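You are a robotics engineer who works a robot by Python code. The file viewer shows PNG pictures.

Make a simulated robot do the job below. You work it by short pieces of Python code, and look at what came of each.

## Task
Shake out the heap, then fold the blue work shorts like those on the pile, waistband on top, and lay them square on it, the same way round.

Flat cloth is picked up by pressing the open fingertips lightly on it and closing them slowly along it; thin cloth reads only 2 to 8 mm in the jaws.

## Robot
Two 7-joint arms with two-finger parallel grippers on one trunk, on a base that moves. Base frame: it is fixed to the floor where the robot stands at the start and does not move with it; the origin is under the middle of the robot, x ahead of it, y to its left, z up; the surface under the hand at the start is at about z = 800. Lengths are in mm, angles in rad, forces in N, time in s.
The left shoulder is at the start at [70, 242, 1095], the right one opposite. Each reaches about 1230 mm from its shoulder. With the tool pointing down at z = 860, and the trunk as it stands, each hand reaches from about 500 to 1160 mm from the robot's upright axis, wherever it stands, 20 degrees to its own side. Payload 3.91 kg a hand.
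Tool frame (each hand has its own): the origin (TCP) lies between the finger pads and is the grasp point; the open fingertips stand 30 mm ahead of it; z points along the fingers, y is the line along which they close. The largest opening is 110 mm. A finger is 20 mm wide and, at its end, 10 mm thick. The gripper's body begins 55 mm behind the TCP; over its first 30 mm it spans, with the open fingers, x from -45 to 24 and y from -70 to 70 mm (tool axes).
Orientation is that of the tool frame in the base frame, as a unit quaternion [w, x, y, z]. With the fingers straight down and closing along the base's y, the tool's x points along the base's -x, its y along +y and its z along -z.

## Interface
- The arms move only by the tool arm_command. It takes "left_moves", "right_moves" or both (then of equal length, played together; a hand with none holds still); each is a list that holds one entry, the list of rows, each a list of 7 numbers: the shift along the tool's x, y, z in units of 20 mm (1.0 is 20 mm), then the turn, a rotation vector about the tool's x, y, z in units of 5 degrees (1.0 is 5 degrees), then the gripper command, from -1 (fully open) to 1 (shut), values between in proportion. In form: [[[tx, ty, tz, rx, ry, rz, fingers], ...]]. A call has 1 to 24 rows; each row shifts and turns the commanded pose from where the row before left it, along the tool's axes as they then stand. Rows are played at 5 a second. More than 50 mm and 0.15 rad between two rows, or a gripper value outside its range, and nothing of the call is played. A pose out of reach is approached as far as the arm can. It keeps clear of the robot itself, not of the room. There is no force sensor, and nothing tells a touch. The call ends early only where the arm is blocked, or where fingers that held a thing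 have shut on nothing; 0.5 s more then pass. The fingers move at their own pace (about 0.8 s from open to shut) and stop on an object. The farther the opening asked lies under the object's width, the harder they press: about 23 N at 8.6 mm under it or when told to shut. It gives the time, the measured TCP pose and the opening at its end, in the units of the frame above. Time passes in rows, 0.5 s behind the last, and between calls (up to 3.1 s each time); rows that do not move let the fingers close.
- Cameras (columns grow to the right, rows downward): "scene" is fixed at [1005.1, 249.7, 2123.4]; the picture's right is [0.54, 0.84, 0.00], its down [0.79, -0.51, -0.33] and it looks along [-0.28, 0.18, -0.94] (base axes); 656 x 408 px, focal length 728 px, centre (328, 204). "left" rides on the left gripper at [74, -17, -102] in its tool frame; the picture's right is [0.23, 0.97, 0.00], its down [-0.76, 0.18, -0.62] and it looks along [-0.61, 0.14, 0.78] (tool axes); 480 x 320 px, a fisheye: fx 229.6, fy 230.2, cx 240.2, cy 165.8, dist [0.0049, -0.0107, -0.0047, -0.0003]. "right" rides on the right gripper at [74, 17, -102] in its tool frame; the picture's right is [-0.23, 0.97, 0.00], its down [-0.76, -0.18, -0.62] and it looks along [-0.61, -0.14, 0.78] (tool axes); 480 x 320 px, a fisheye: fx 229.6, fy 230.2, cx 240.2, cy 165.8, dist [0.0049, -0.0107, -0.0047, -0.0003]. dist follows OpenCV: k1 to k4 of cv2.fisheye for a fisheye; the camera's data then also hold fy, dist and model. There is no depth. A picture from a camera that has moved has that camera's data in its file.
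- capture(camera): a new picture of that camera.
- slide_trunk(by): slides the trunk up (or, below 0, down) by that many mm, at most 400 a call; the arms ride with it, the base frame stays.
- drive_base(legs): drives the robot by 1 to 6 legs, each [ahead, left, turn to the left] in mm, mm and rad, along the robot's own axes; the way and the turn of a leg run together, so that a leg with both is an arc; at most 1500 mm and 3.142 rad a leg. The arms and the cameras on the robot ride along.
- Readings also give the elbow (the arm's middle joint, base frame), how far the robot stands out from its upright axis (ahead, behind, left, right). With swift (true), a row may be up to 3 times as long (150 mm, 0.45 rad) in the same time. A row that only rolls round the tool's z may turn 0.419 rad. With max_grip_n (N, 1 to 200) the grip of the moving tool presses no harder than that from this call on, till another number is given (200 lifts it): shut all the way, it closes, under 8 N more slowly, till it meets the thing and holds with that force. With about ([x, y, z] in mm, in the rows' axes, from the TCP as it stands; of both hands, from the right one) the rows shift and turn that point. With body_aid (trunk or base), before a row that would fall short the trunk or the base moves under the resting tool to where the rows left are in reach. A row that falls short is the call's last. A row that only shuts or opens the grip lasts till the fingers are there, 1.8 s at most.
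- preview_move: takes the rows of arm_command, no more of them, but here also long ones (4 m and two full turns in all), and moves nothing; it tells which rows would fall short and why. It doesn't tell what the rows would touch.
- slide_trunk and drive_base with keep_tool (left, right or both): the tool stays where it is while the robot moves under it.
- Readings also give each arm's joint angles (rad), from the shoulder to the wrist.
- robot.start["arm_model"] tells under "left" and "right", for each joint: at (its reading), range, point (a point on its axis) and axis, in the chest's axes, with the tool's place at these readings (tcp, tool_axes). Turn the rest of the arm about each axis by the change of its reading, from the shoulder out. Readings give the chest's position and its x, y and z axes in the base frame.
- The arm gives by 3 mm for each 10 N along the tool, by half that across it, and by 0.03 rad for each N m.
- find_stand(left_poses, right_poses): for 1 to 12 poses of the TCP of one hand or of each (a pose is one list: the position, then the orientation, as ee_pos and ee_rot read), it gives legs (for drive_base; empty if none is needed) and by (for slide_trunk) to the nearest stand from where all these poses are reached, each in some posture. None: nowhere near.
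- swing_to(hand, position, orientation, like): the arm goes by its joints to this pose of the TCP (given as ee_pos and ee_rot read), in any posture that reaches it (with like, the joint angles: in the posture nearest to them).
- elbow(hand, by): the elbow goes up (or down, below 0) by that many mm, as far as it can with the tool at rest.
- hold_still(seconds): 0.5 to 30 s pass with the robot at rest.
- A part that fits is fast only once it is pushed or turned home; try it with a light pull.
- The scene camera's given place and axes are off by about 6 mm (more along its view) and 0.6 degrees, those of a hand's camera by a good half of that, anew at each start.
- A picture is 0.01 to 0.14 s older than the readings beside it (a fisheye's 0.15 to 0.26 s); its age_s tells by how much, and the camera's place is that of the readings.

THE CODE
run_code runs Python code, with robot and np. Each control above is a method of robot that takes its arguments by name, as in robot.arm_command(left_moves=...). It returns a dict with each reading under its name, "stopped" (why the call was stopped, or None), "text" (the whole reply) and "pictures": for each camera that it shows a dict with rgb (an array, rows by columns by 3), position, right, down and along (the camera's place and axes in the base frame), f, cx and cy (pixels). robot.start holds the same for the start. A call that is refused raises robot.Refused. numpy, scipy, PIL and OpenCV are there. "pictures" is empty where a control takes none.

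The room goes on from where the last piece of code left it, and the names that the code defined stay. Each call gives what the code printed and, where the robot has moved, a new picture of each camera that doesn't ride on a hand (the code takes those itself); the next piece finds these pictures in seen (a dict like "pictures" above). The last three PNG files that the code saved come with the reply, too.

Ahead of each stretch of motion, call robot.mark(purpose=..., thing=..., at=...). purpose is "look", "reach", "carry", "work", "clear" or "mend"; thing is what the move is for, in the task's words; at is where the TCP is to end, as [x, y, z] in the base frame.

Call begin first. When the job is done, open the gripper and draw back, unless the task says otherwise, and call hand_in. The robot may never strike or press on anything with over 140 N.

Request:
begin()

```text
The code runs in /workdir/runs/start0.
clock: 0.0
left_ee_pos: [435.6, 555.3, 1095.4]
left_ee_rot: [-0.002, 0.0, 1.0, -0.001]
left_finger_gap: 110.0
left_joint angles: [0.559, 2.119, -0.417, 2.262, 2.053, -1.433, 0.396]
left_elbow: [-44.0, 712.0, 1341.0]
right_ee_pos: [639.6, 49.3, 1096.1]
right_ee_rot: [0.0, 0.0, 1.0, -0.001]
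right_finger_gap: 110.0
right_joint angles: [1.822, 0.45, -1.475, 1.913, -1.292, 1.682, -1.651]
right_elbow: [556.0, -445.0, 1224.0]
trunk travel left (down, up): [-540.0, 400.0]
robot x, y, heading: [-4.0, 0.5, 0.002]
stands out: [690.0, 270.0, 810.0, 520.0]
chest position: [7.1, 3.7, 1093.9]
chest axes: [[1.0, -0.0002, -0.0065], [0.0002, 1.0, -0.0033], [0.0065, 0.0033, 1.0]]
at 0 s; pictures: scene
```

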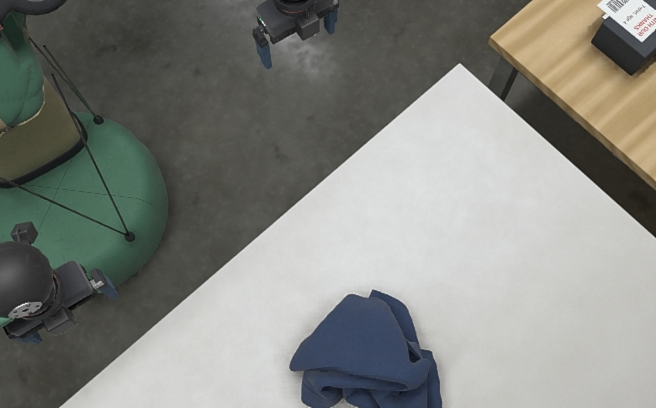

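```python
from PIL import Image
import json
print(robot.start.keys())
for k,v in robot.start.items():
    if k not in('pictures','text'): print(k, v)
P={}
for c in ['scene','left','right']:
    r=robot.capture(camera=c)
    p=r['pictures'][c]; P[c]=p
    print(c,{k:v for k,v in p.items() if k!='rgb'})
    im=Image.fromarray(p['rgb']); im.resize((im.width*2,im.height*2),Image.LANCZOS).save(f'{c}.png')
```

```text
dict_keys(['stopped', 'text', 'clock', 'left_ee_pos', 'left_ee_rot', 'left_finger_gap', 'left_joint angles', 'left_elbow', 'right_ee_pos', 'right_ee_rot', 'right_finger_gap', 'right_joint angles', 'right_elbow', 'trunk travel left (down, up)', 'robot x, y, heading', 'stands out', 'chest position', 'chest axes', 'pictures', 'arm_model'])
stopped None
clock 0.0
left_ee_pos [435.6, 555.3, 1095.4]
left_ee_rot [-0.002, 0.0, 1.0, -0.001]
left_finger_gap 110.0
left_joint angles [0.559, 2.119, -0.417, 2.262, 2.053, -1.433, 0.396]
left_elbow [-44.0, 712.0, 1341.0]
right_ee_pos [639.6, 49.3, 1096.1]
right_ee_rot [0.0, 0.0, 1.0, -0.001]
right_finger_gap 110.0
right_joint angles [1.822, 0.45, -1.475, 1.913, -1.292, 1.682, -1.651]
right_elbow [556.0, -445.0, 1224.0]
trunk travel left (down, up) [-540.0, 400.0]
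robot x, y, heading [-4.0, 0.5, 0.002]
stands out [690.0, 270.0, 810.0, 520.0]
chest position [7.1, 3.7, 1093.9]
chest axes [[1.0, -0.0002, -0.0065], [0.0002, 1.0, -0.0033], [0.0065, 0.0033, 1.0]]
arm_model {'left': {'at': [0.55868, 2.119, -0.41766, 2.26142, 2.05251, -1.43344, 0.39549], 'range': [[-1.15192, 2.96706], [-0.40143, 2.56563], [-2.56563, 2.56563], [0.03491, 2.51327], [-2.86234, 2.86234], [-2.00713, 2.00713], [-3.00197, 3.00197]], 'point': [[62.9, 152.2, 1.6], [62.9, 238.8, 1.9], [17.6, 377.1, 73.8], [-52.6, 707.4, 248.9], [108.4, 676.0, 245.5], [419.2, 546.9, 201.5], [419.8, 547.3, 146.5]], 'axis': [[0.0, -1.0, -0.0033], [0.8445, -0.0018, 0.5355], [0.2791, -0.852, -0.443], [0.0752, 0.4793, -0.8744], [-0.9157, 0.3802, 0.1297], [-0.3846, -0.923, -0.0092], [-0.0102, -0.0058, 0.9999]], 'slides': [False, False, False, False, False, False, False], 'tcp': [421.2, 548.0, 11.5], 'tool_axes': [[-0.9999, -0.0007, -0.0102], [-0.0008, 1.0, 0.0057], [0.0102, 0.0058, -0.9999]]}, 'right': {'at': [1.823, 0.45099, -1.47411, 1.91358, -1.29154, 1.68302, -1.65178], 'range': [[-1.15192, 2.96706], [-0.40143, 2.56563], [-2.56563, 2.56563], [0.03491, 2.51327], [-2.86234, 2.86234], [-2.00713, 2.00713], [-3.00197, 3.00197]], 'point': [[62.9, -159.5, 0.6], [62.9, -246.2, 0.3], [204.0, -317.0, 37.4], [548.1, -449.0, 131.7], [596.0, -295.0, 161.2], [622.9, 41.0, 201.4], [623.6, 41.3, 146.4]], 'axis': [[0.0, -1.0, -0.0033], [0.2558, 0.0032, -0.9667], [0.8701, -0.4365, 0.2288], [-0.2953, -0.0901, 0.9511], [0.0791, 0.9898, 0.1184], [-0.9966, 0.0811, -0.012], [0.0125, 0.0054, -0.9999]], 'slides': [False, False, False, False, False, False, False], 'tcp': [625.3, 42.0, 11.4], 'tool_axes': [[-0.9999, 0.0003, -0.0125], [0.0002, 1.0, 0.0054], [0.0125, 0.0054, -0.9999]]}}
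scene {'position': array([1005.1,  249.7, 2123.4]), 'right': array([0.5411, 0.841 , 0.    ]), 'down': array([ 0.7934, -0.5105, -0.3316]), 'along': array([-0.2789,  0.1794, -0.9434]), 'f': 728.5, 'cx': 328.0, 'cy': 204.0, 'age_s': 0.102}
left {'position': array([ 362.1,  537.7, 1196.6]), 'right': array([-0.2284,  0.9735, -0.0013]), 'down': array([0.763 , 0.1798, 0.621 ]), 'along': array([ 0.6048,  0.1409, -0.7838]), 'f': 229.6, 'cx': 240.2, 'cy': 165.8, 'fy': 230.2, 'dist': array([ 0.0049, -0.0107, -0.0047, -0.0003]), 'model': 'fisheye', 'age_s': 0.222}
right {'position': array([ 565.7,   66.8, 1196.9]), 'right': array([ 0.2269,  0.9739, -0.002 ]), 'down': array([ 0.7618, -0.1761,  0.6234]), 'along': array([ 0.6068, -0.1429, -0.7819]), 'f': 229.6, 'cx': 240.2, 'cy': 165.8, 'fy': 230.2, 'dist': array([ 0.0049, -0.0107, -0.0047, -0.0003]), 'model': 'fisheye', 'age_s': 0.201}
at 0 s; pictures: scene.png, left.png, right.png
```

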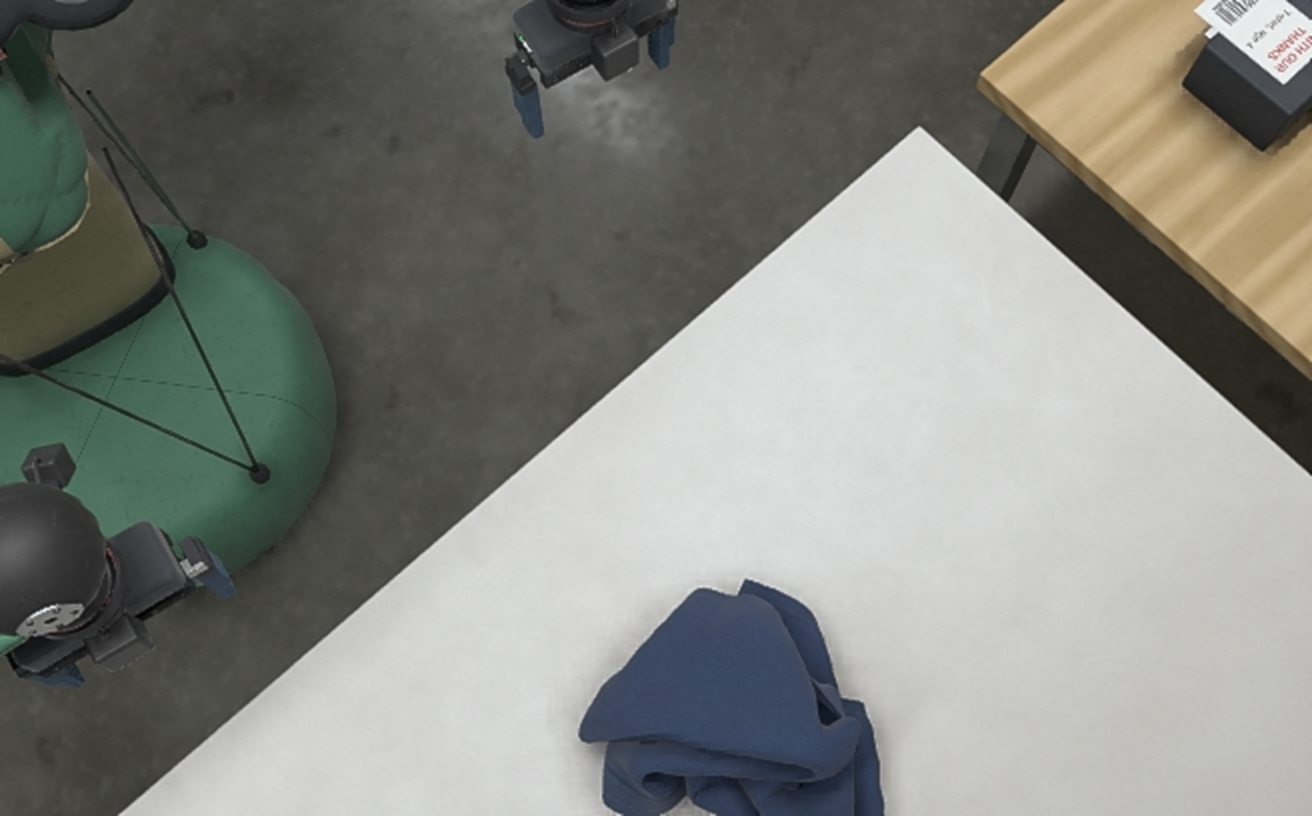

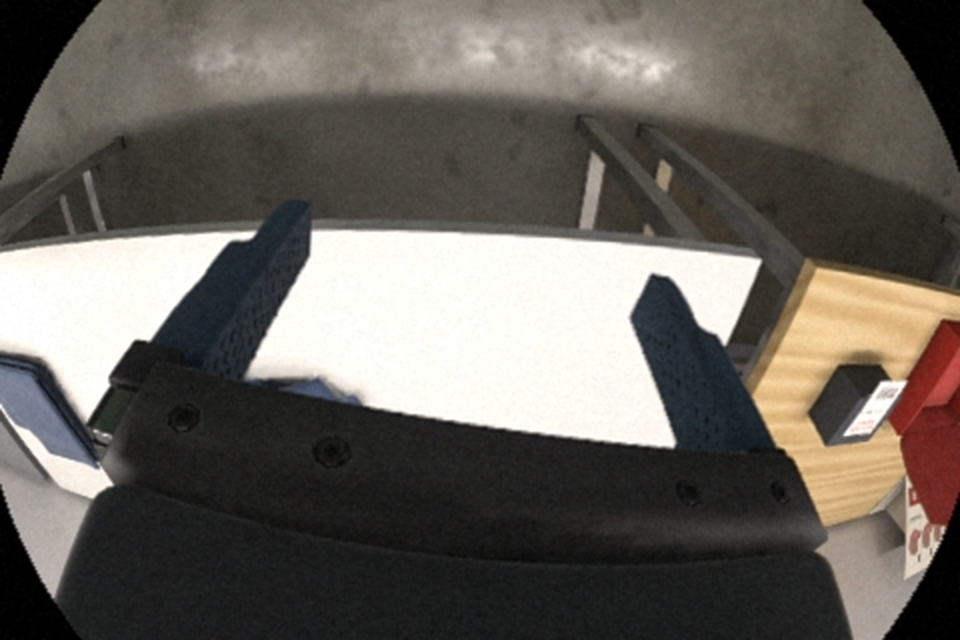

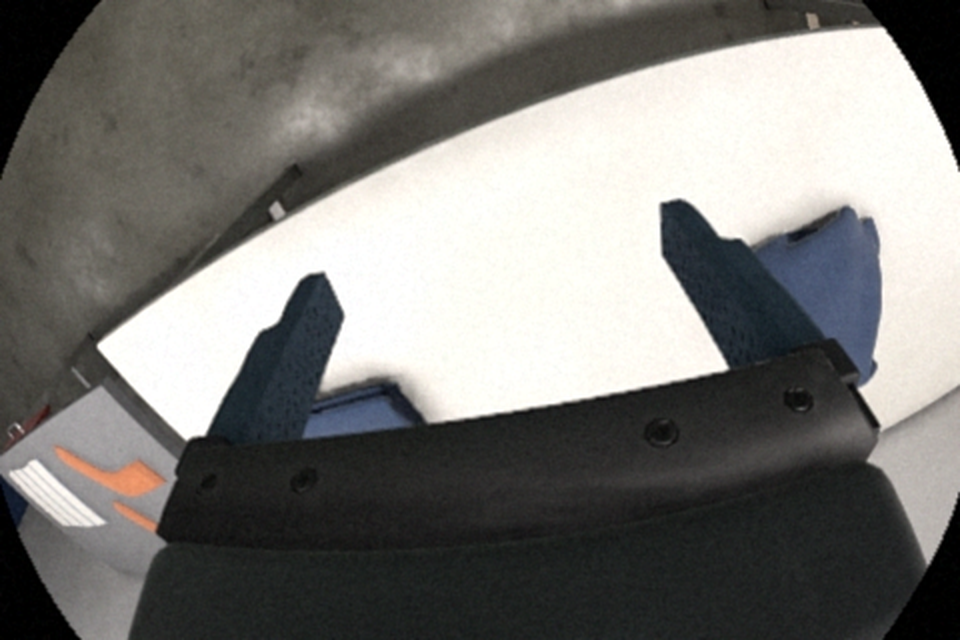

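```python
import cv2
from scipy.spatial.transform import Rotation as Rot
from PIL import Image, ImageDraw
def proj(p,X):
    X=np.asarray(X,float); d=X-p['position']
    x=d@p['right']; y=d@p['down']; z=d@p['along']
    if p.get('model')=='fisheye':
        r=np.hypot(x,y); th=np.arctan2(r,z); k=p['dist']
        td=th*(1+k[0]*th**2+k[1]*th**4+k[2]*th**6+k[3]*th**8)
        s=td/np.maximum(r,1e-9)
        u=p['f']*x*s+p['cx']; v=p['fy']*y*s+p['cy']
        bad=th>1.25
        u=np.where(bad,-1e4,u)
        return np.stack([u,v],-1)
    u=p['f']*x/z+p['cx']; v=p['f']*y/z+p['cy']
    return np.stack([np.where(z>0,u,-1e4),v],-1)
def ray(p,u,v):
    if p.get('model')=='fisheye':
        a=(u-p['cx'])/p['f']; b=(v-p['cy'])/p['fy']; td=np.hypot(a,b); k=p['dist']; th=td
        for _ in range(30): th=td/(1+k[0]*th**2+k[1]*th**4+k[2]*th**6+k[3]*th**8)
        s=np.sin(th)/max(td,1e-9); d=a*s*p['right']+b*s*p['down']+np.cos(th)*p['along']
    else:
        d=(u-p['cx'])/p['f']*p['right']+(v-p['cy'])/p['f']*p['down']+p['along']
    return d/np.linalg.norm(d)
def unp(p,u,v,z=800):
    d=ray(p,u,v); return p['position']+d*(z-p['position'][2])/d[2]
def tri(obs):
    A=np.zeros((3,3));b=np.zeros(3)
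    for p,u,v in obs:
        d=ray(p,u,v); M=np.eye(3)-np.outer(d,d); A+=M; b+=M@p['position']
    X=np.linalg.solve(A,b)
    return X,[np.round(proj(p,X)-[u,v],1) for p,u,v in obs]
def top(p,xr=(500,1500),yr=(-800,900),z=800,s=0.7,name=None,grid=100):
    # picture: up=+x, left=+y
    W=int((yr[1]-yr[0])*s); H=int((xr[1]-xr[0])*s)
    jj,ii=np.meshgrid(np.arange(W),np.arange(H))
    X=np.stack([xr[1]-ii/s,yr[1]-jj/s,np.full(ii.shape,float(z))],-1)
    uv=proj(p,X).astype(np.float32)
    o=cv2.remap(p['rgb'],uv[...,0],uv[...,1],cv2.INTER_CUBIC)
    im=Image.fromarray(o); d=ImageDraw.Draw(im,'RGBA')
    if grid:
        for x in range(int(np.ceil(xr[0]/grid)*grid),xr[1]+1,grid):
            i=(xr[1]-x)*s; d.line([(0,i),(W,i)],fill=(255,0,0,60)); d.text((2,i-11),str(x),fill=(255,0,0,255))
        for y in range(int(np.ceil(yr[0]/grid)*grid),yr[1]+1,grid):
            j=(yr[1]-y)*s; d.line([(j,0),(j,H)],fill=(255,0,0,60)); d.text((j+2,2),str(y),fill=(255,0,0,255))
    if name: im.save(name)
    return im
for c in P: top(P[c],xr=(400,1600),yr=(-1000,1000),s=0.6,name=f't_{c}.png')
print(unp(P['scene'],460,63),unp(P['scene'],60,407),unp(P['scene'],655,237))
print(tri([(P['scene'],460,63.5),(P['left'],381,130),(P['right'],442,14)]))
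```

```text
[501.73576632 897.82480023 800.        ] [676.9020818  -98.12903222 800.        ] [1004.99243497  986.7401608   800.        ]
(array([522.51494025, 931.15687629, 610.75184019]), [array([ 3. , 41.4]), array([-24.6, -21.5]), array([-1.0442e+04, -2.8000e+00])])
at 0 s; pictures: t_scene.png, t_left.png, t_right.png
```

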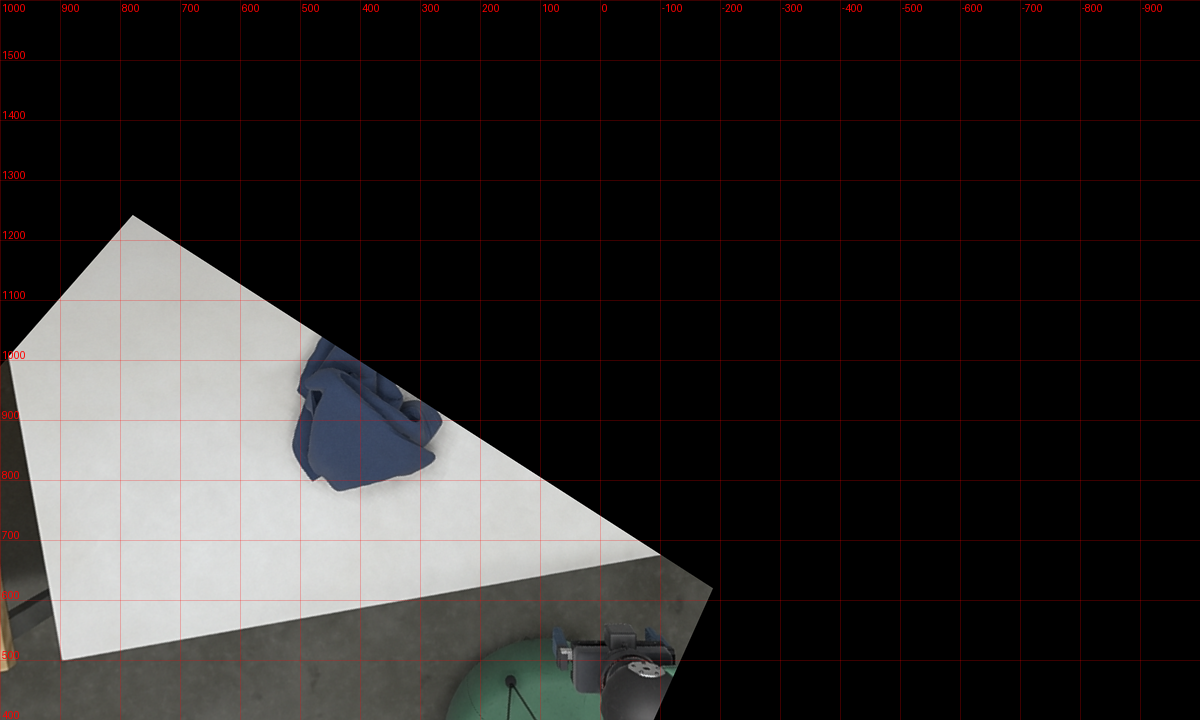

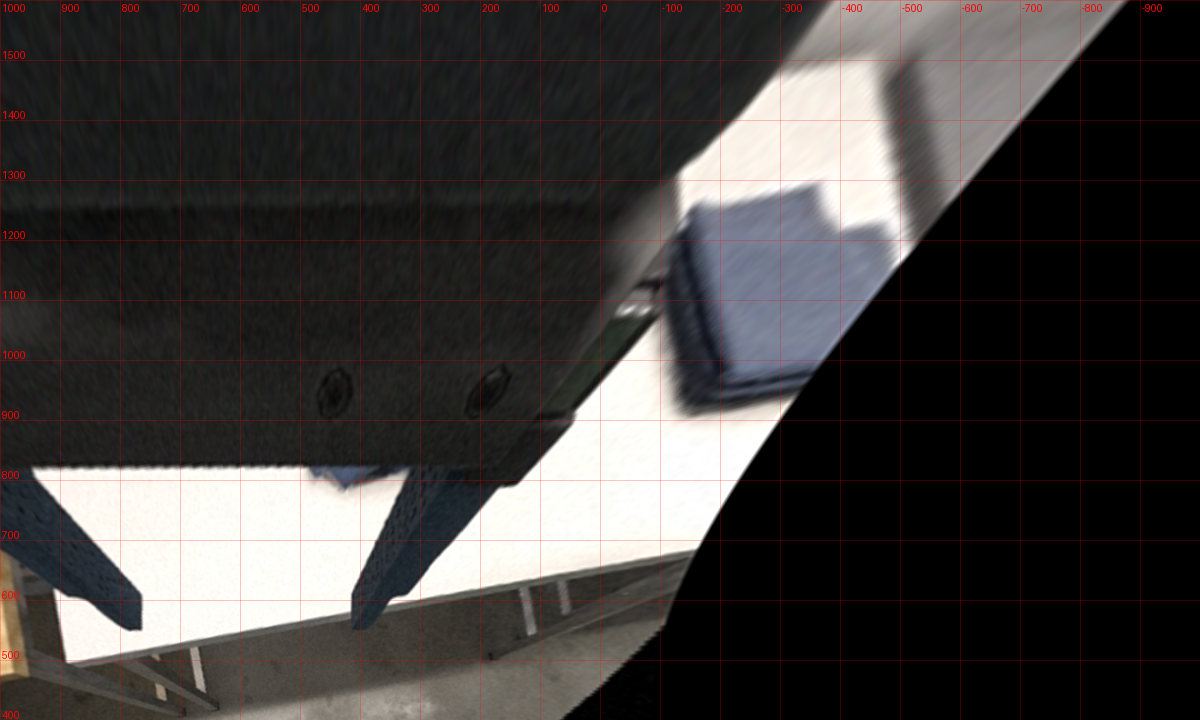

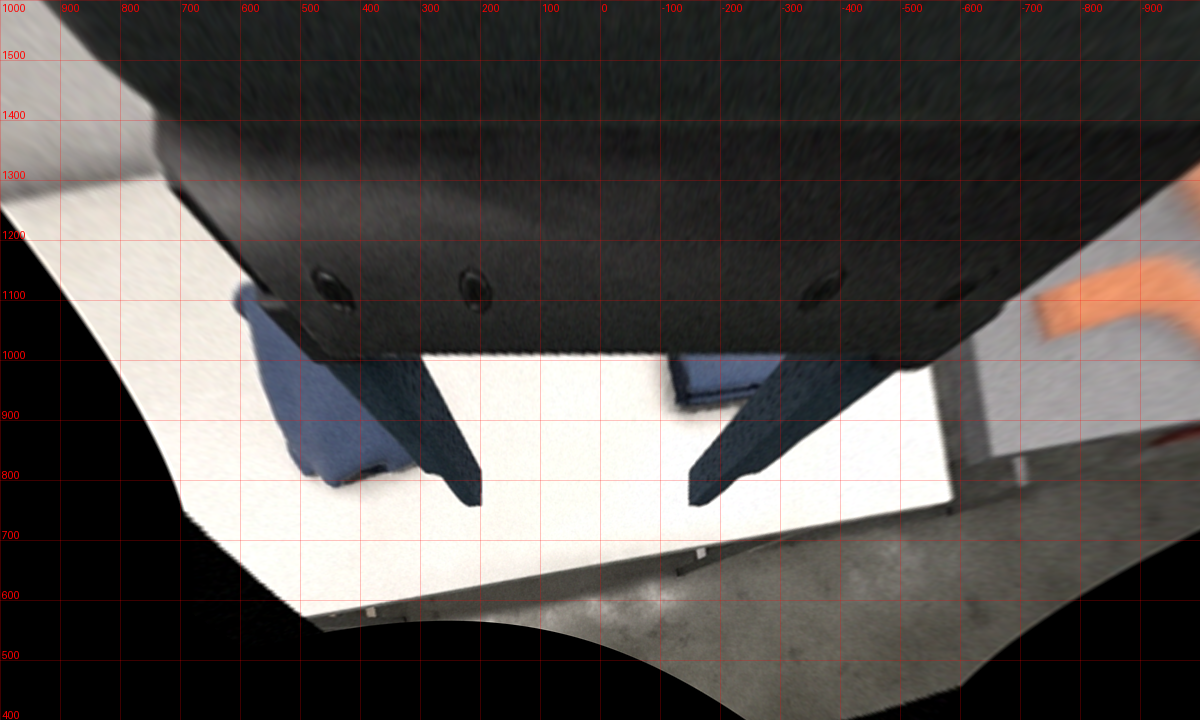

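```python
TH=np.radians(10.0)
U=np.array([np.cos(TH),np.sin(TH),0]); V=np.array([-np.sin(TH),np.cos(TH),0]); Z=np.array([0,0,1.])
def T(u,v,z): return u*U+v*V+z*Z
def toT(p): p=np.asarray(p,float); return np.array([p@U,p@V,p[2]])
def q2R(q): return Rot.from_quat([q[1],q[2],q[3],q[0]])
def R2q(R): q=R.as_quat(); return [float(q[3]),float(q[0]),float(q[1]),float(q[2])]
R0=q2R([0,0,1,0])
def ori(yaw=0,pitch=0,roll=0):
    # degrees, table frame. yaw about z; pitch>0: fingers lean toward tool's -x (ahead at yaw 0); roll>0: fingers lean toward tool +y
    return Rot.from_euler('z',TH+np.radians(yaw))*Rot.from_euler('y',-np.radians(pitch))*Rot.from_euler('x',np.radians(roll))*R0
S={'r':robot.start}
G={'left':-1.0,'right':-1.0}
def pose(h): r=S['r']; return np.array(r[h+'_ee_pos'],float), q2R(r[h+'_ee_rot'])
def upd(r,show=True):
    S['r']=r
    if show:
        print('t',r['clock'],'stopped:',r['stopped'],'base',r.get('robot x, y, heading'),'chest z',r['chest position'][2])
        for h in('left','right'):
            p,R=pose(h); M=R.as_matrix()
            print(' ',h,'T',np.round(toT(p),1),'z',np.round(toT(M[:,2]),2),'y',np.round(toT(M[:,1]),2),'gap',r[h+'_finger_gap'],'q',np.round(r[h+'_joint angles'],2))
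    return r
def gcmd(gap): return float(np.clip(1-2*gap/110,-1,1))
def rows_from(p,R,traj):
    rows=[]
    for (p2,R2,g) in traj:
        t=R.inv().apply(p2-p)/20; w=(R.inv()*R2).as_rotvec()/np.radians(5)
        rows.append([float(x) for x in (*t,*w,g)]); p,R=p2,R2
    return rows
def path(h,wps,n,ease=True,start=None):
    # wps: list of (pos,Rot or None,grip or None); smooth curve through them, n rows
    from scipy.interpolate import PchipInterpolator
    p,R=pose(h) if start is None else start
    ps=[p];Rs=[R];gs=[G[h]]
    for w in wps:
        ps.append(np.array(w[0],float) if w[0] is not None else ps[-1]); Rs.append(w[1] if len(w)>1 and w[1] is not None else Rs[-1]); gs.append(w[2] if len(w)>2 and w[2] is not None else gs[-1])
    d=[max(np.linalg.norm(ps[i+1]-ps[i])/50,(Rs[i].inv()*Rs[i+1]).magnitude()/0.15,1e-3) for i in range(len(wps))]
    s=np.r_[0,np.cumsum(d)]; f=PchipInterpolator(s,np.array(ps))
    if n is None: return s[-1]
    if ease and n>=4:
        w=np.ones(n); w[0]=w[-1]=0.45
        if n>=8: w[1]=w[-2]=0.8
    else: w=np.ones(n)
    ss=np.cumsum(w)/w.sum()*s[-1]; out=[]
    for x in ss:
        i=min(np.searchsorted(s,x-1e-9)-1,len(d)-1); i=max(i,0); a=(x-s[i])/d[i]
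        out.append((f(min(x,s[-1])),Rs[i]*Rot.from_rotvec((Rs[i].inv()*Rs[i+1]).as_rotvec()*a),float(gs[i]+(gs[i+1]-gs[i])*a)))
    return out
def okrows(rows,lim=1):
    return all(np.linalg.norm(r[:3])*20<49.5*lim and np.linalg.norm(r[3:6])*np.radians(5)<0.149*lim for r in rows)
def plan(left=None,right=None,speed=0.85,n=None,ease=True):
    W={h:w for h,w in(('left',left),('right',right)) if w}
    if n is None: n=max(int(np.ceil(path(h,w,None)/speed+(1.2 if ease else 0))) for h,w in W.items())
    while True:
        rows={h:rows_from(*pose(h),path(h,w,n,ease)) for h,w in W.items()}
        if all(okrows(r) for r in rows.values()): return rows
        n+=1
def play(rows,show=True,**kw):
    n=len(next(iter(rows.values()))); k=int(np.ceil(n/24)); m=int(np.ceil(n/k))
    for i in range(0,n,m):
        r=robot.arm_command(**{h+'_moves':[x[i:i+m]] for h,x in rows.items()},**kw)
        for h,x in rows.items(): G[h]=x[i:i+m][-1][6]
        upd(r,show and (i+m>=n or r['stopped']))
        if r['stopped']: print(r['text']); break
    return r
def move(left=None,right=None,speed=0.85,n=None,ease=True,show=True,**kw): return play(plan(left,right,speed,n,ease),show,**kw)
def prev(left=None,right=None):
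    rows={}
    W={h:w for h,w in(('left',left),('right',right)) if w}
    n=max(len(w) for w in W.values())
    for h,w in W.items():
        p,R=pose(h); tr=[]
        for x in w:
            p2=np.array(x[0],float); R2=x[1] if len(x)>1 and x[1] is not None else (tr[-1][1] if tr else R); tr.append((p2,R2,G[h]))
        while len(tr)<n: tr.append(tr[-1])
        rows[h+'_moves']=[rows_from(p,R,tr)]
    r=robot.preview_move(**rows); print(r['text']); return r
PIC=[]
def cap(c,name=None,k=2):
    p=robot.capture(camera=c)['pictures'][c]; PIC.append(p); P[c]=p
    if name:
        im=Image.fromarray(p['rgb'])
        if c!='scene': im=im.rotate(180)
        im.resize((im.width*k,im.height*k),Image.LANCZOS).save(name)
    return p
def topT(p,ur=(600,1450),vr=(-750,850),z=800,s=0.7,name=None,grid=100,gain=1.0,gamma=1.0):
    W=int((vr[1]-vr[0])*s); H=int((ur[1]-ur[0])*s)
    jj,ii=np.meshgrid(np.arange(W),np.arange(H))
    X=(ur[1]-ii/s)[...,None]*U+(vr[1]-jj/s)[...,None]*V+z*Z
    uv=proj(p,X).astype(np.float32)
    o=cv2.remap(p['rgb'],uv[...,0],uv[...,1],cv2.INTER_CUBIC)
    o=(np.clip((o/255.*gain),0,1)**gamma*255).astype(np.uint8)
    im=Image.fromarray(o); d=ImageDraw.Draw(im,'RGBA')
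    if grid:
        for x in range(int(np.ceil(ur[0]/grid)*grid),ur[1]+1,grid):
            i=(ur[1]-x)*s; d.line([(0,i),(W,i)],fill=(255,0,0,45)); d.text((2,i-11),str(x),fill=(255,0,0,255))
        for y in range(int(np.ceil(vr[0]/grid)*grid),vr[1]+1,grid):
            j=(vr[1]-y)*s; d.line([(j,0),(j,H)],fill=(255,0,0,45)); d.text((j+2,2),str(y),fill=(255,0,0,255))
    if name: im.save(name)
    return im
P0=dict(P)
tgt=T(900,-480,1160)
prev(right=[(tgt,ori())])
robot.mark(purpose='look',thing='the pile of folded shorts',at=tgt.tolist())
r=move(right=[(tgt,ori())])
print(r['text'], r['pictures'].keys())
p=cap('right','right.png'); pile1=p
topT(p,ur=(750,1350),vr=(-780,-180),z=850,s=1.6,name='t.png',grid=50,gain=1.3)
```

```text
every row is in reach
t 3.8 stopped: None base [-4.0, 0.5, 0.002] chest z 1093.7
  left T [ 525.4  471.4 1094.9] z [-0. -0. -1.] y [ 0.17  0.98 -0.  ] gap 110.0 q [ 0.56  2.12 -0.43  2.26  2.05 -1.43  0.39]
  right T [ 898.4 -481.  1161.1] z [ 0.  0. -1.] y [0. 1. 0.] gap 110.0 q [ 1.82  0.6  -1.5   1.08 -1.49  1.85 -2.81]
clock: 3.8
left_ee_pos: [435.6, 555.5, 1094.9]
left_ee_rot: [-0.002, 0.0, 1.0, -0.001]
left_finger_gap: 110.0
left_joint angles: [0.564, 2.121, -0.428, 2.26, 2.053, -1.433, 0.389]
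left_elbow: [-45.0, 712.0, 1340.0]
right_ee_pos: [968.3, -317.7, 1161.1]
right_ee_rot: [0.0, -0.085, 0.996, 0.0]
right_finger_gap: 110.0
right_joint angles: [1.824, 0.6, -1.499, 1.082, -1.487, 1.85, -2.812]
right_elbow: [522.0, -517.0, 1214.0]
right joints allow a turn about the tool's z of: [5.76, -0.175]
trunk travel left (down, up): [-540.0, 400.0]
robot x, y, heading: [-4.0, 0.5, 0.002]
stands out: [1030.0, 270.0, 810.0, 600.0]
chest position: [8.0, 1.9, 1093.7]
chest axes: [[1.0, -0.0002, -0.0073], [0.0002, 1.0, -0.0017], [0.0073, 0.0017, 1.0]] dict_keys([])
at 4 s; pictures: scene, right.png, t.png
```

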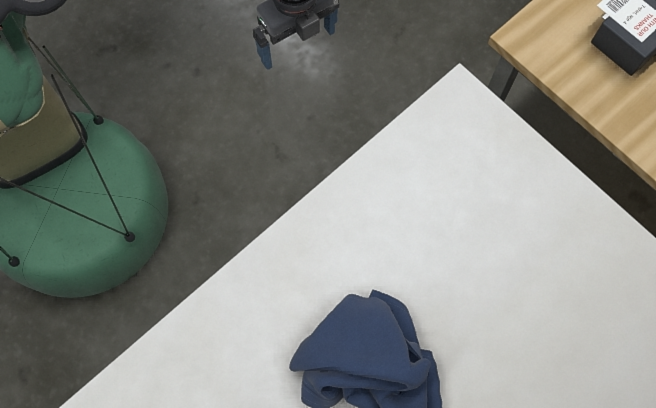

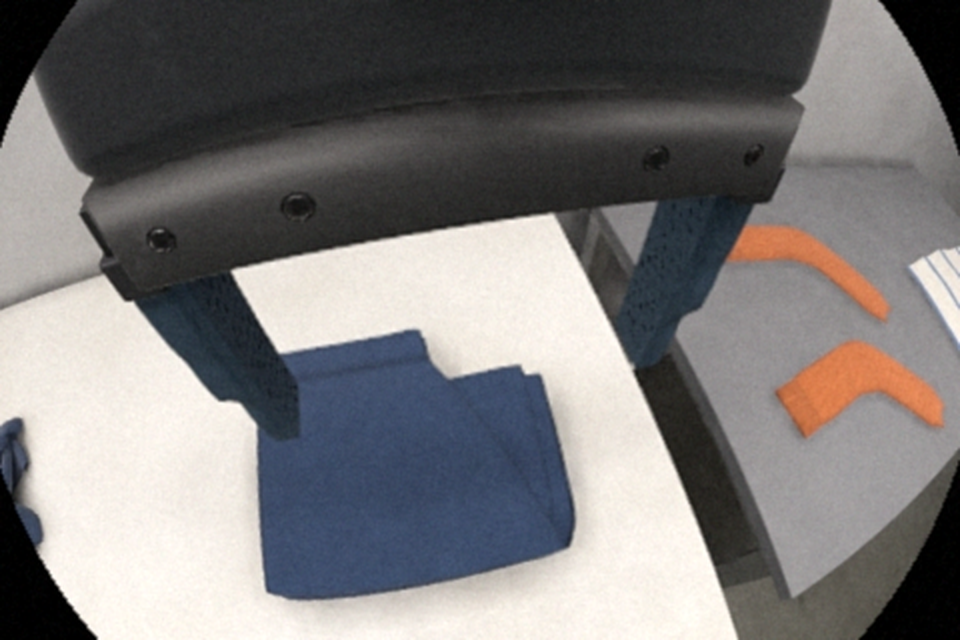

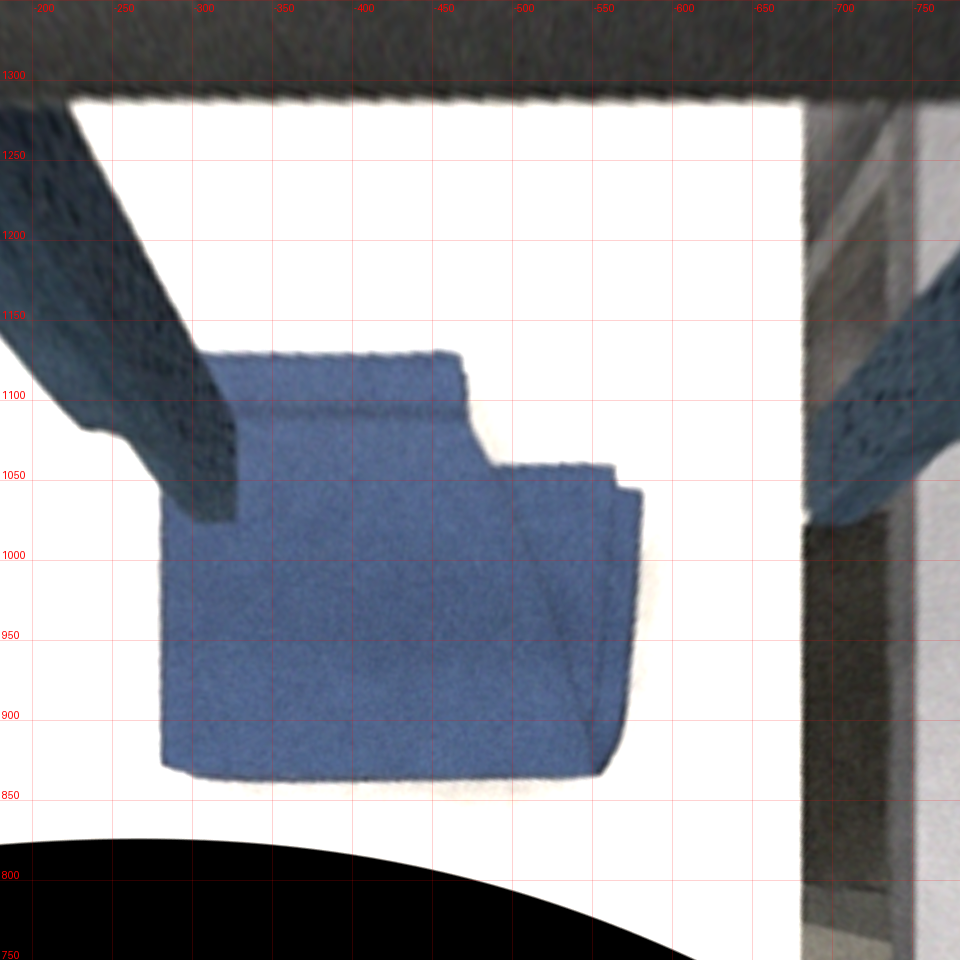

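```python
ims=[cap('right')['rgb'].astype(float) for _ in range(6)]
pa=dict(pile1); pa['rgb']=np.mean(ims,0).astype(np.uint8); pile1=pa
def enh(im,lo=None,hi=None):
    a=np.asarray(im).astype(float); g=a.mean(2)
    m=(a[...,2]-a[...,0]>20)
    lo=np.percentile(g[m],1) if lo is None else lo; hi=np.percentile(g[m],99) if hi is None else hi
    return Image.fromarray((np.clip((g-lo)/(hi-lo)*0.8+0.05,0,1)*255).astype(np.uint8))
enh(topT(pa,ur=(820,1180),vr=(-620,-240),z=850,s=2.6,grid=0),55,95).save('a.png')
Image.fromarray(P0['left']['rgb']).crop((0,160,80,260)).rotate(180).resize((800,1000),Image.BICUBIC).save('b.png')
Image.fromarray(P0['right']['rgb']).crop((140,170,230,230)).rotate(180).resize((900,600),Image.BICUBIC).save('c.png')
```

```text
at 4 s; pictures: a.png, b.png, c.png
```

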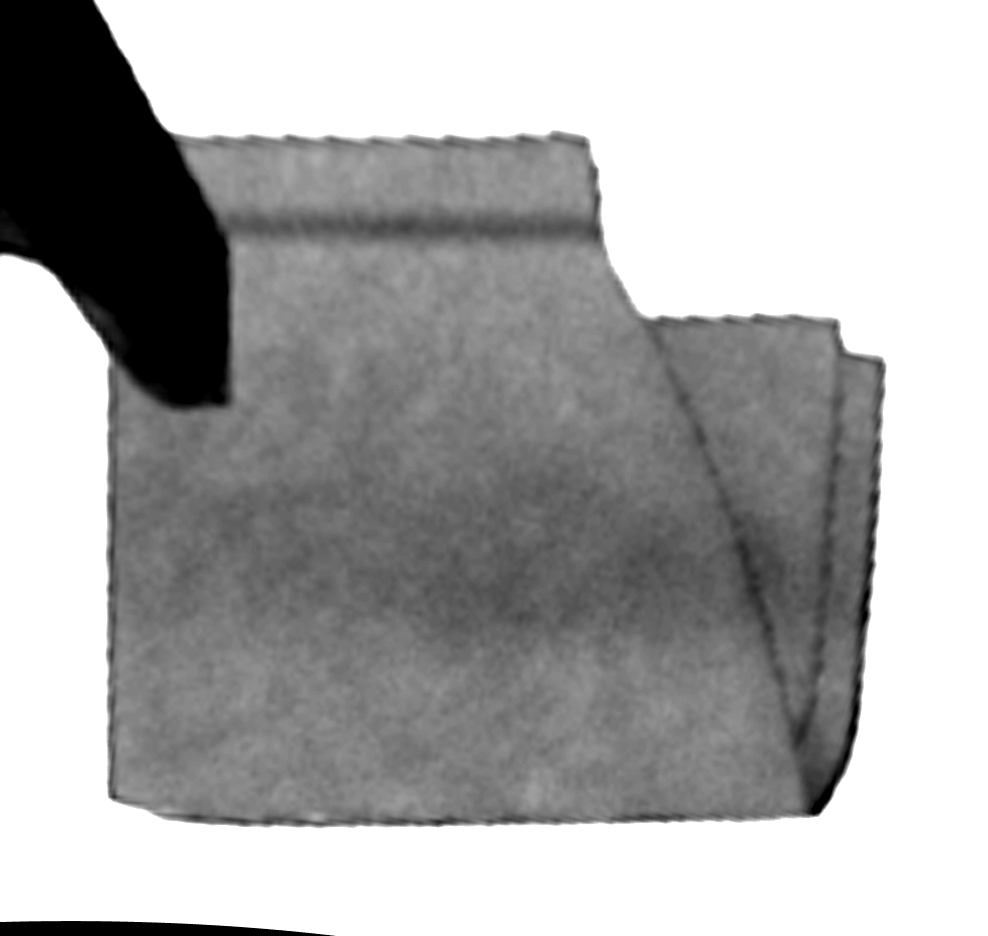

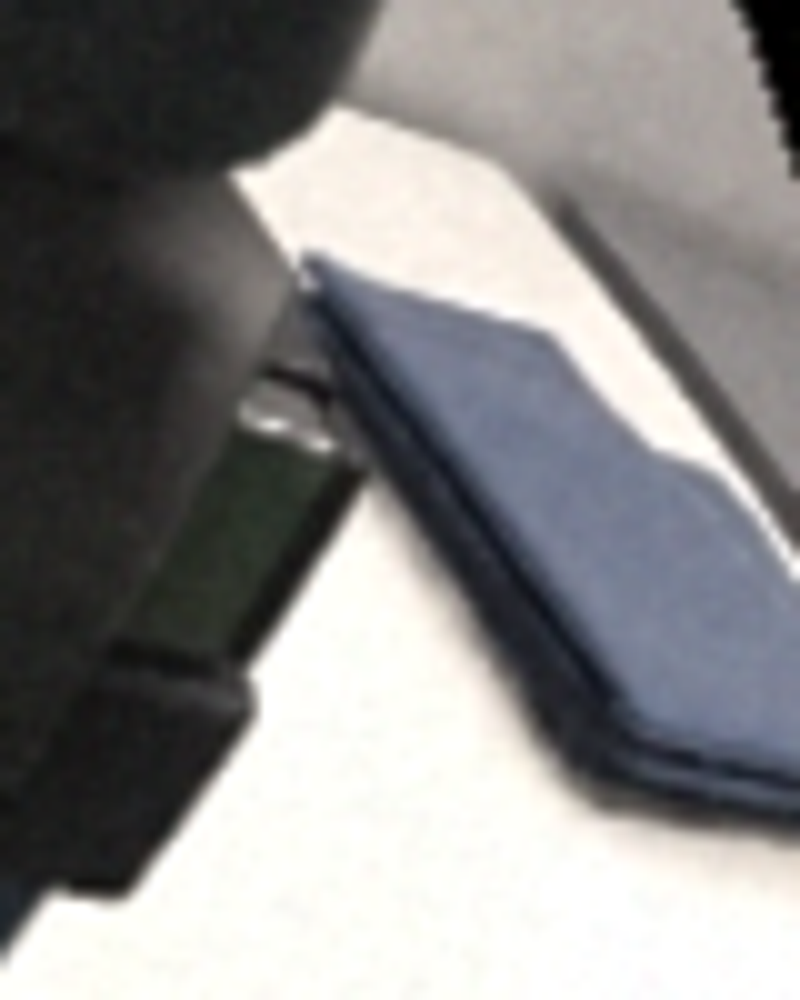

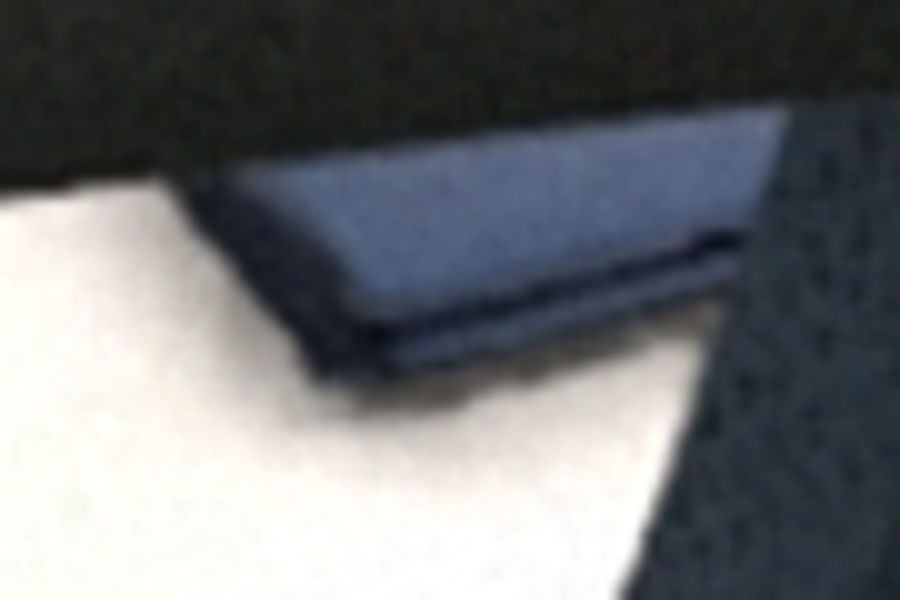

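```python
def pa_px(x,y): return proj(pile1,T(1180-y/2.6,-240-x/2.6,850))
L=lambda x,y:(80-x/10-0.5,260-y/10-0.5)
Rr=lambda x,y:(230-x/10-0.5,230-y/10-0.5)
for nm,o in [('waistR',[(pile1,*pa_px(588,137)),(P0['left'],*L(550,333))]),
             ('notch',[(pile1,*pa_px(645,318)),(P0['left'],*L(650,448))]),
             ('hemR',[(pile1,*pa_px(838,320)),(P0['left'],*L(715,472))]),
             ('nearL',[(pile1,*pa_px(112,797)),(P0['left'],*L(625,730)),(P0['right'],*Rr(365,315))])]:
    X,e=tri(o); print(nm,np.round(toT(X)),e)
# table corners
print(toT(unp(P0['scene'],460,63.5)),toT(unp(P0['left'],381,129.5)),toT(unp(P0['right'],49,172)))
print(tri([(P0['scene'],460,63.5),(P0['left'],380.5,129.5)]))
print(toT(unp(pile1,479-555/2,319-214/2)),toT(unp(P0['left'],*L(505,165))))
topT(P0['right'],name='a.png');topT(pile1,name='b.png');topT(P0['scene'],name='c.png')
```

```text
waistR [1131. -467.  843.] [array([-0.3, -0.4]), array([0.1, 0.3])]
notch [1061. -489.  842.] [array([-0.4, -0.6]), array([0.1, 0.3])]
hemR [1065. -565.  837.] [array([0.1, 0.3]), array([-0. , -0.1])]
nearL [ 871. -281.  842.] [array([-0.8, -1.6]), array([0.6, 1.3]), array([-0.6, -0.5])]
[650.83350247 796.20998866 800.        ] [643.03617912 791.34087364 800.        ] [ 654.75570487 -700.35906068  800.        ]
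(array([499.53499325, 900.87607967, 789.32768494]), [array([-0.3,  0.6]), array([0.6, 0.1])])
[1336.59266827 -710.29134109  800.        ] [1408.05094994 -717.9357044   800.        ]
at 4 s; pictures: a.png, b.png, c.png
```

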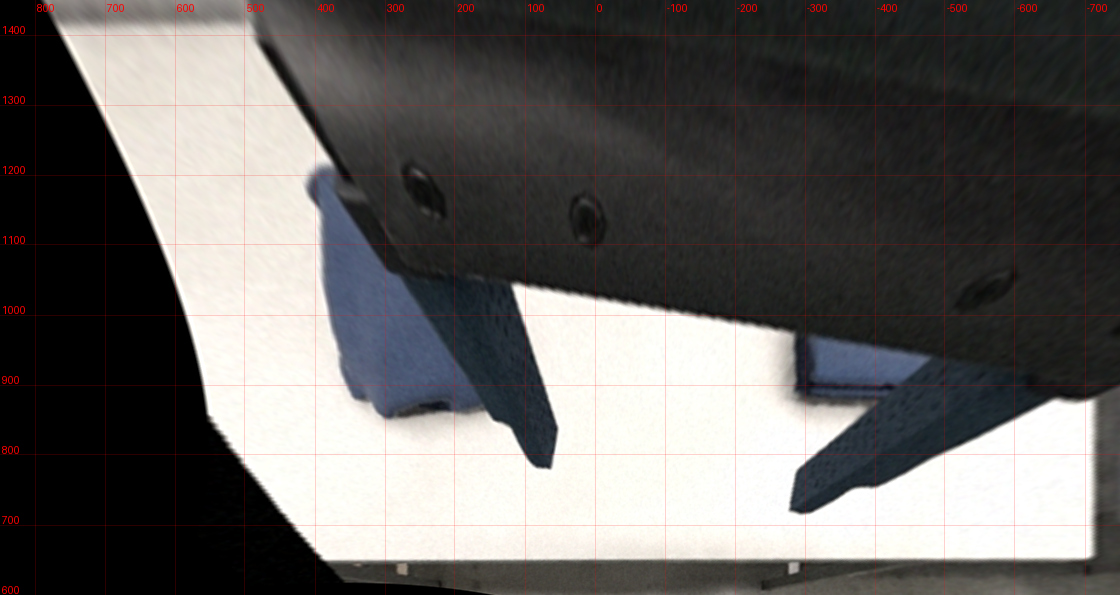

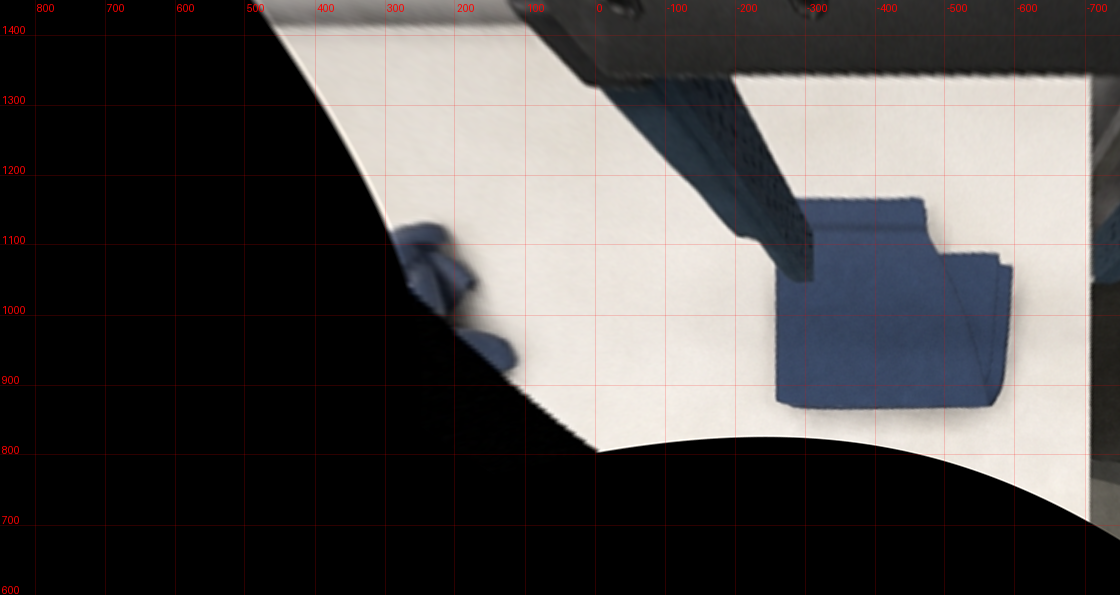

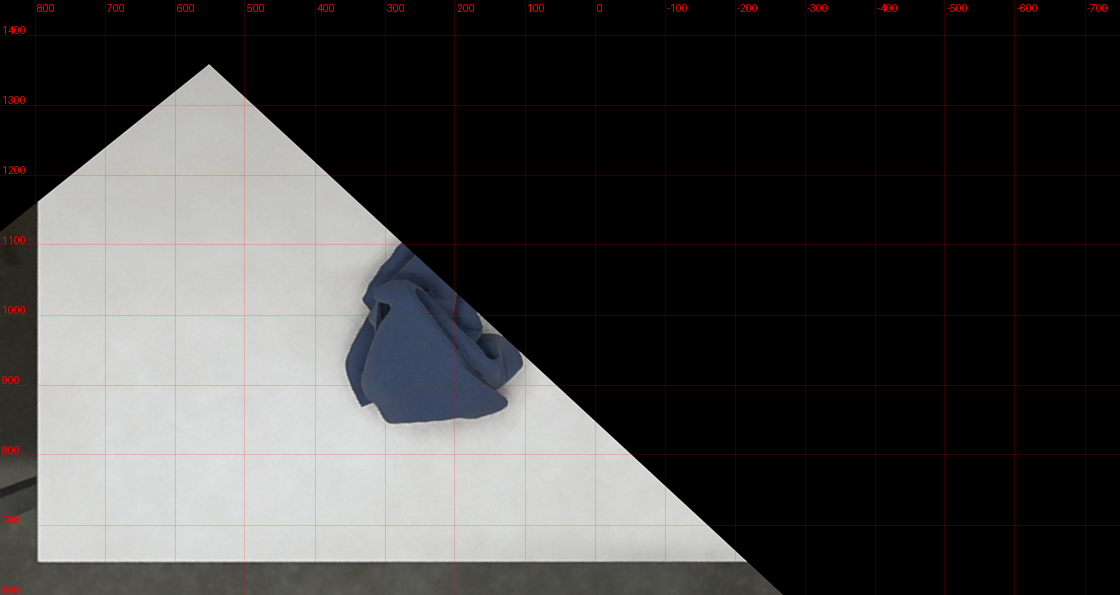

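```python
def drive_to(u,v,heading=TH,**kw):
    x,y,h=S['r']['robot x, y, heading']; d=T(u,v,0)[:2]-[x,y]; dth=heading-h; a=-(h+dth/2)
    k=np.sinc(dth/2/np.pi); leg=[float((d[0]*np.cos(a)-d[1]*np.sin(a))/k),float((d[0]*np.sin(a)+d[1]*np.cos(a))/k),float(dth)]
    print('leg',leg); return upd(robot.drive_base(legs=[leg],**kw))
robot.mark(purpose='reach',thing='the heap of blue work shorts',at=T(880,380,1150).tolist())
r=drive_to(150,300)
print(toT([*r['robot x, y, heading'][:2],0]))
prev(left=[(T(880,380,1150),ori())],right=[(T(920,100,1130),ori())])
```

```text
leg [127.6930251173209, 311.3436925551639, 0.17253292519943295]
t 6.6 stopped: None base [102.9, 323.4, 0.167] chest z 1093.7
  left T [ 595.5  851.6 1094.4] z [-0. -0. -1.] y [ 0.  1. -0.] gap 110.0 q [ 0.56  2.12 -0.43  2.26  2.05 -1.43  0.39]
  right T [1124.5  -23.4 1160.7] z [-0. -0. -1.] y [-0.16  0.99 -0.  ] gap 110.0 q [ 1.82  0.6  -1.5   1.08 -1.49  1.85 -2.81]
[157.49453844 300.61842984   0.        ]
every row is in reach
at 7 s; pictures: scene
```

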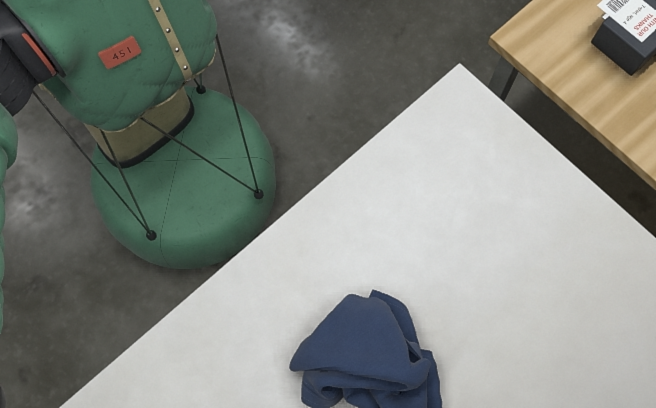

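```python
pr0=cap('right','right.png'); pl0=cap('left','left.png')
AM=robot.start['arm_model']
def fk_chest(h,q):
    m=AM[h]; R=np.eye(3); t=np.zeros(3); pts=[]
    for i in range(7):
        a=np.array(m['axis'][i]); a=a/np.linalg.norm(a); c=np.array(m['point'][i]); pts.append(R@c+t)
        Ri=Rot.from_rotvec(a*(q[i]-m['at'][i])).as_matrix()
        t=R@(c-Ri@c)+t; R=R@Ri
    return R@np.array(m['tcp'])+t, R@np.array(m['tool_axes']).T, pts
def fk(h,q,dz=0):
    r=S['r']; C=np.array(r['chest axes']).T; c=np.array(r['chest position'])+dz*Z
    p,R,pts=fk_chest(h,q); return C@p+c, C@R, [C@x+c for x in pts]
for h in('left','right'):
    p,R,pts=fk(h,S['r'][h+'_joint angles']); print(p,pose(h)[0],np.round(R-pose(h)[1].as_matrix(),3).max(),np.round([toT(x) for x in pts]))
from scipy.optimize import least_squares
def ik(h,p,R,q0,dz=0):
    rg=np.array(AM[h]['range']); q0=np.clip(q0,rg[:,0]+1e-3,rg[:,1]-1e-3)
    def f(q):
        a,B,_=fk(h,q,dz); return np.r_[(a-p)/100,(Rot.from_matrix(B)*R.inv()).as_rotvec()*3,(q-q0)*0.02]
    s=least_squares(f,q0,bounds=(rg[:,0],rg[:,1])); return np.round(s.x,2),round(float(np.linalg.norm(s.fun[:6])*100),1)
for h,v in(('left',490),('right',110)):
    q0=np.array(S['r'][h+'_joint angles'])
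    for u,z,y,pi in[(900,1130,0,0),(900,830,0,0),(720,830,0,0),(1150,830,0,0),(900,830,90,0),(900,830,-90,0),(850,1400,0,60),(850,1400,0,90),(900,870,0,70)]:
        print(h,u,z,y,pi,*ik(h,T(u,v,z),ori(y,pi),q0))
```

```text
[ 432.0760708   936.99194022 1099.60459187] [ 438.6  942.1 1094.4] 0.005 [[ 229.  452. 1094.]
 [ 229.  538. 1095.]
 [ 185.  677. 1166.]
 [ 116. 1008. 1340.]
 [ 277.  977. 1336.]
 [ 588.  848. 1290.]
 [ 588.  848. 1235.]]
[1104.96308708  166.83986356 1167.19479698] [1111.5  172.2 1160.7] 0.007 [[ 227.  140. 1094.]
 [ 227.   53. 1094.]
 [ 356.  -39. 1127.]
 [ 678. -223. 1213.]
 [ 829. -183. 1261.]
 [1116.  -28. 1357.]
 [1116.  -28. 1302.]]
left 900 1130 0 0 [-0.65  2.57  0.74  1.79  2.27 -1.26  0.78] 0.0
left 900 830 0 0 [-1.03  2.57  0.68  1.87  1.9  -0.93  0.99] 0.0
left 720 830 0 0 [ 0.9   0.88 -0.97  2.29  1.29 -1.87  1.25] 0.0
left 1150 830 0 0 [-1.15  2.57  0.8   1.47  2.   -0.95  0.67] 109.0
left 900 830 90 0 [-1.03  2.57  0.68  1.87  1.9  -0.93  2.56] 0.1
left 900 830 -90 0 [-1.03  2.57  0.68  1.87  1.9  -0.93 -0.58] 0.0
left 850 1400 0 60 [-0.1   2.57  0.6   2.04  1.6  -0.78  1.28] 0.0
left 850 1400 0 90 [-0.25  2.41  0.73  2.22  0.68 -0.99  1.86] 0.1
left 900 870 0 70 [ 0.59  0.77 -0.78  2.24 -0.02 -1.29  1.04] 0.1
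right 900 1130 0 0 [ 1.83  0.76 -1.49  1.78 -1.33  1.79 -2.09] 0.0
right 900 830 0 0 [ 1.48  0.8  -1.6   1.87 -1.66  1.5  -2.07] 0.0
right 720 830 0 0 [ 1.46  0.95 -1.61  2.28 -1.71  1.51 -1.81] 0.0
right 1150 830 0 0 [ 1.5   0.46 -1.58  1.09 -1.61  1.5  -2.51] 0.0
right 900 830 90 0 [ 2.17  0.46 -2.57  2.07 -1.75  0.73 -3.  ] 114.8
right 900 830 -90 0 [ 1.44  0.8  -1.54  1.87 -1.68  1.54 -0.5 ] 0.0
right 850 1400 0 60 [ 1.98  0.82 -1.19  2.03 -1.99  1.65 -2.03] 0.0
right 850 1400 0 90 [ 1.79  0.87 -1.11  2.21 -2.58  1.49 -1.97] 0.0
right 900 870 0 70 [ 2.13  0.53 -2.57  2.23 -2.86  1.23 -0.84] 32.2
at 7 s; pictures: right.png, left.png
```

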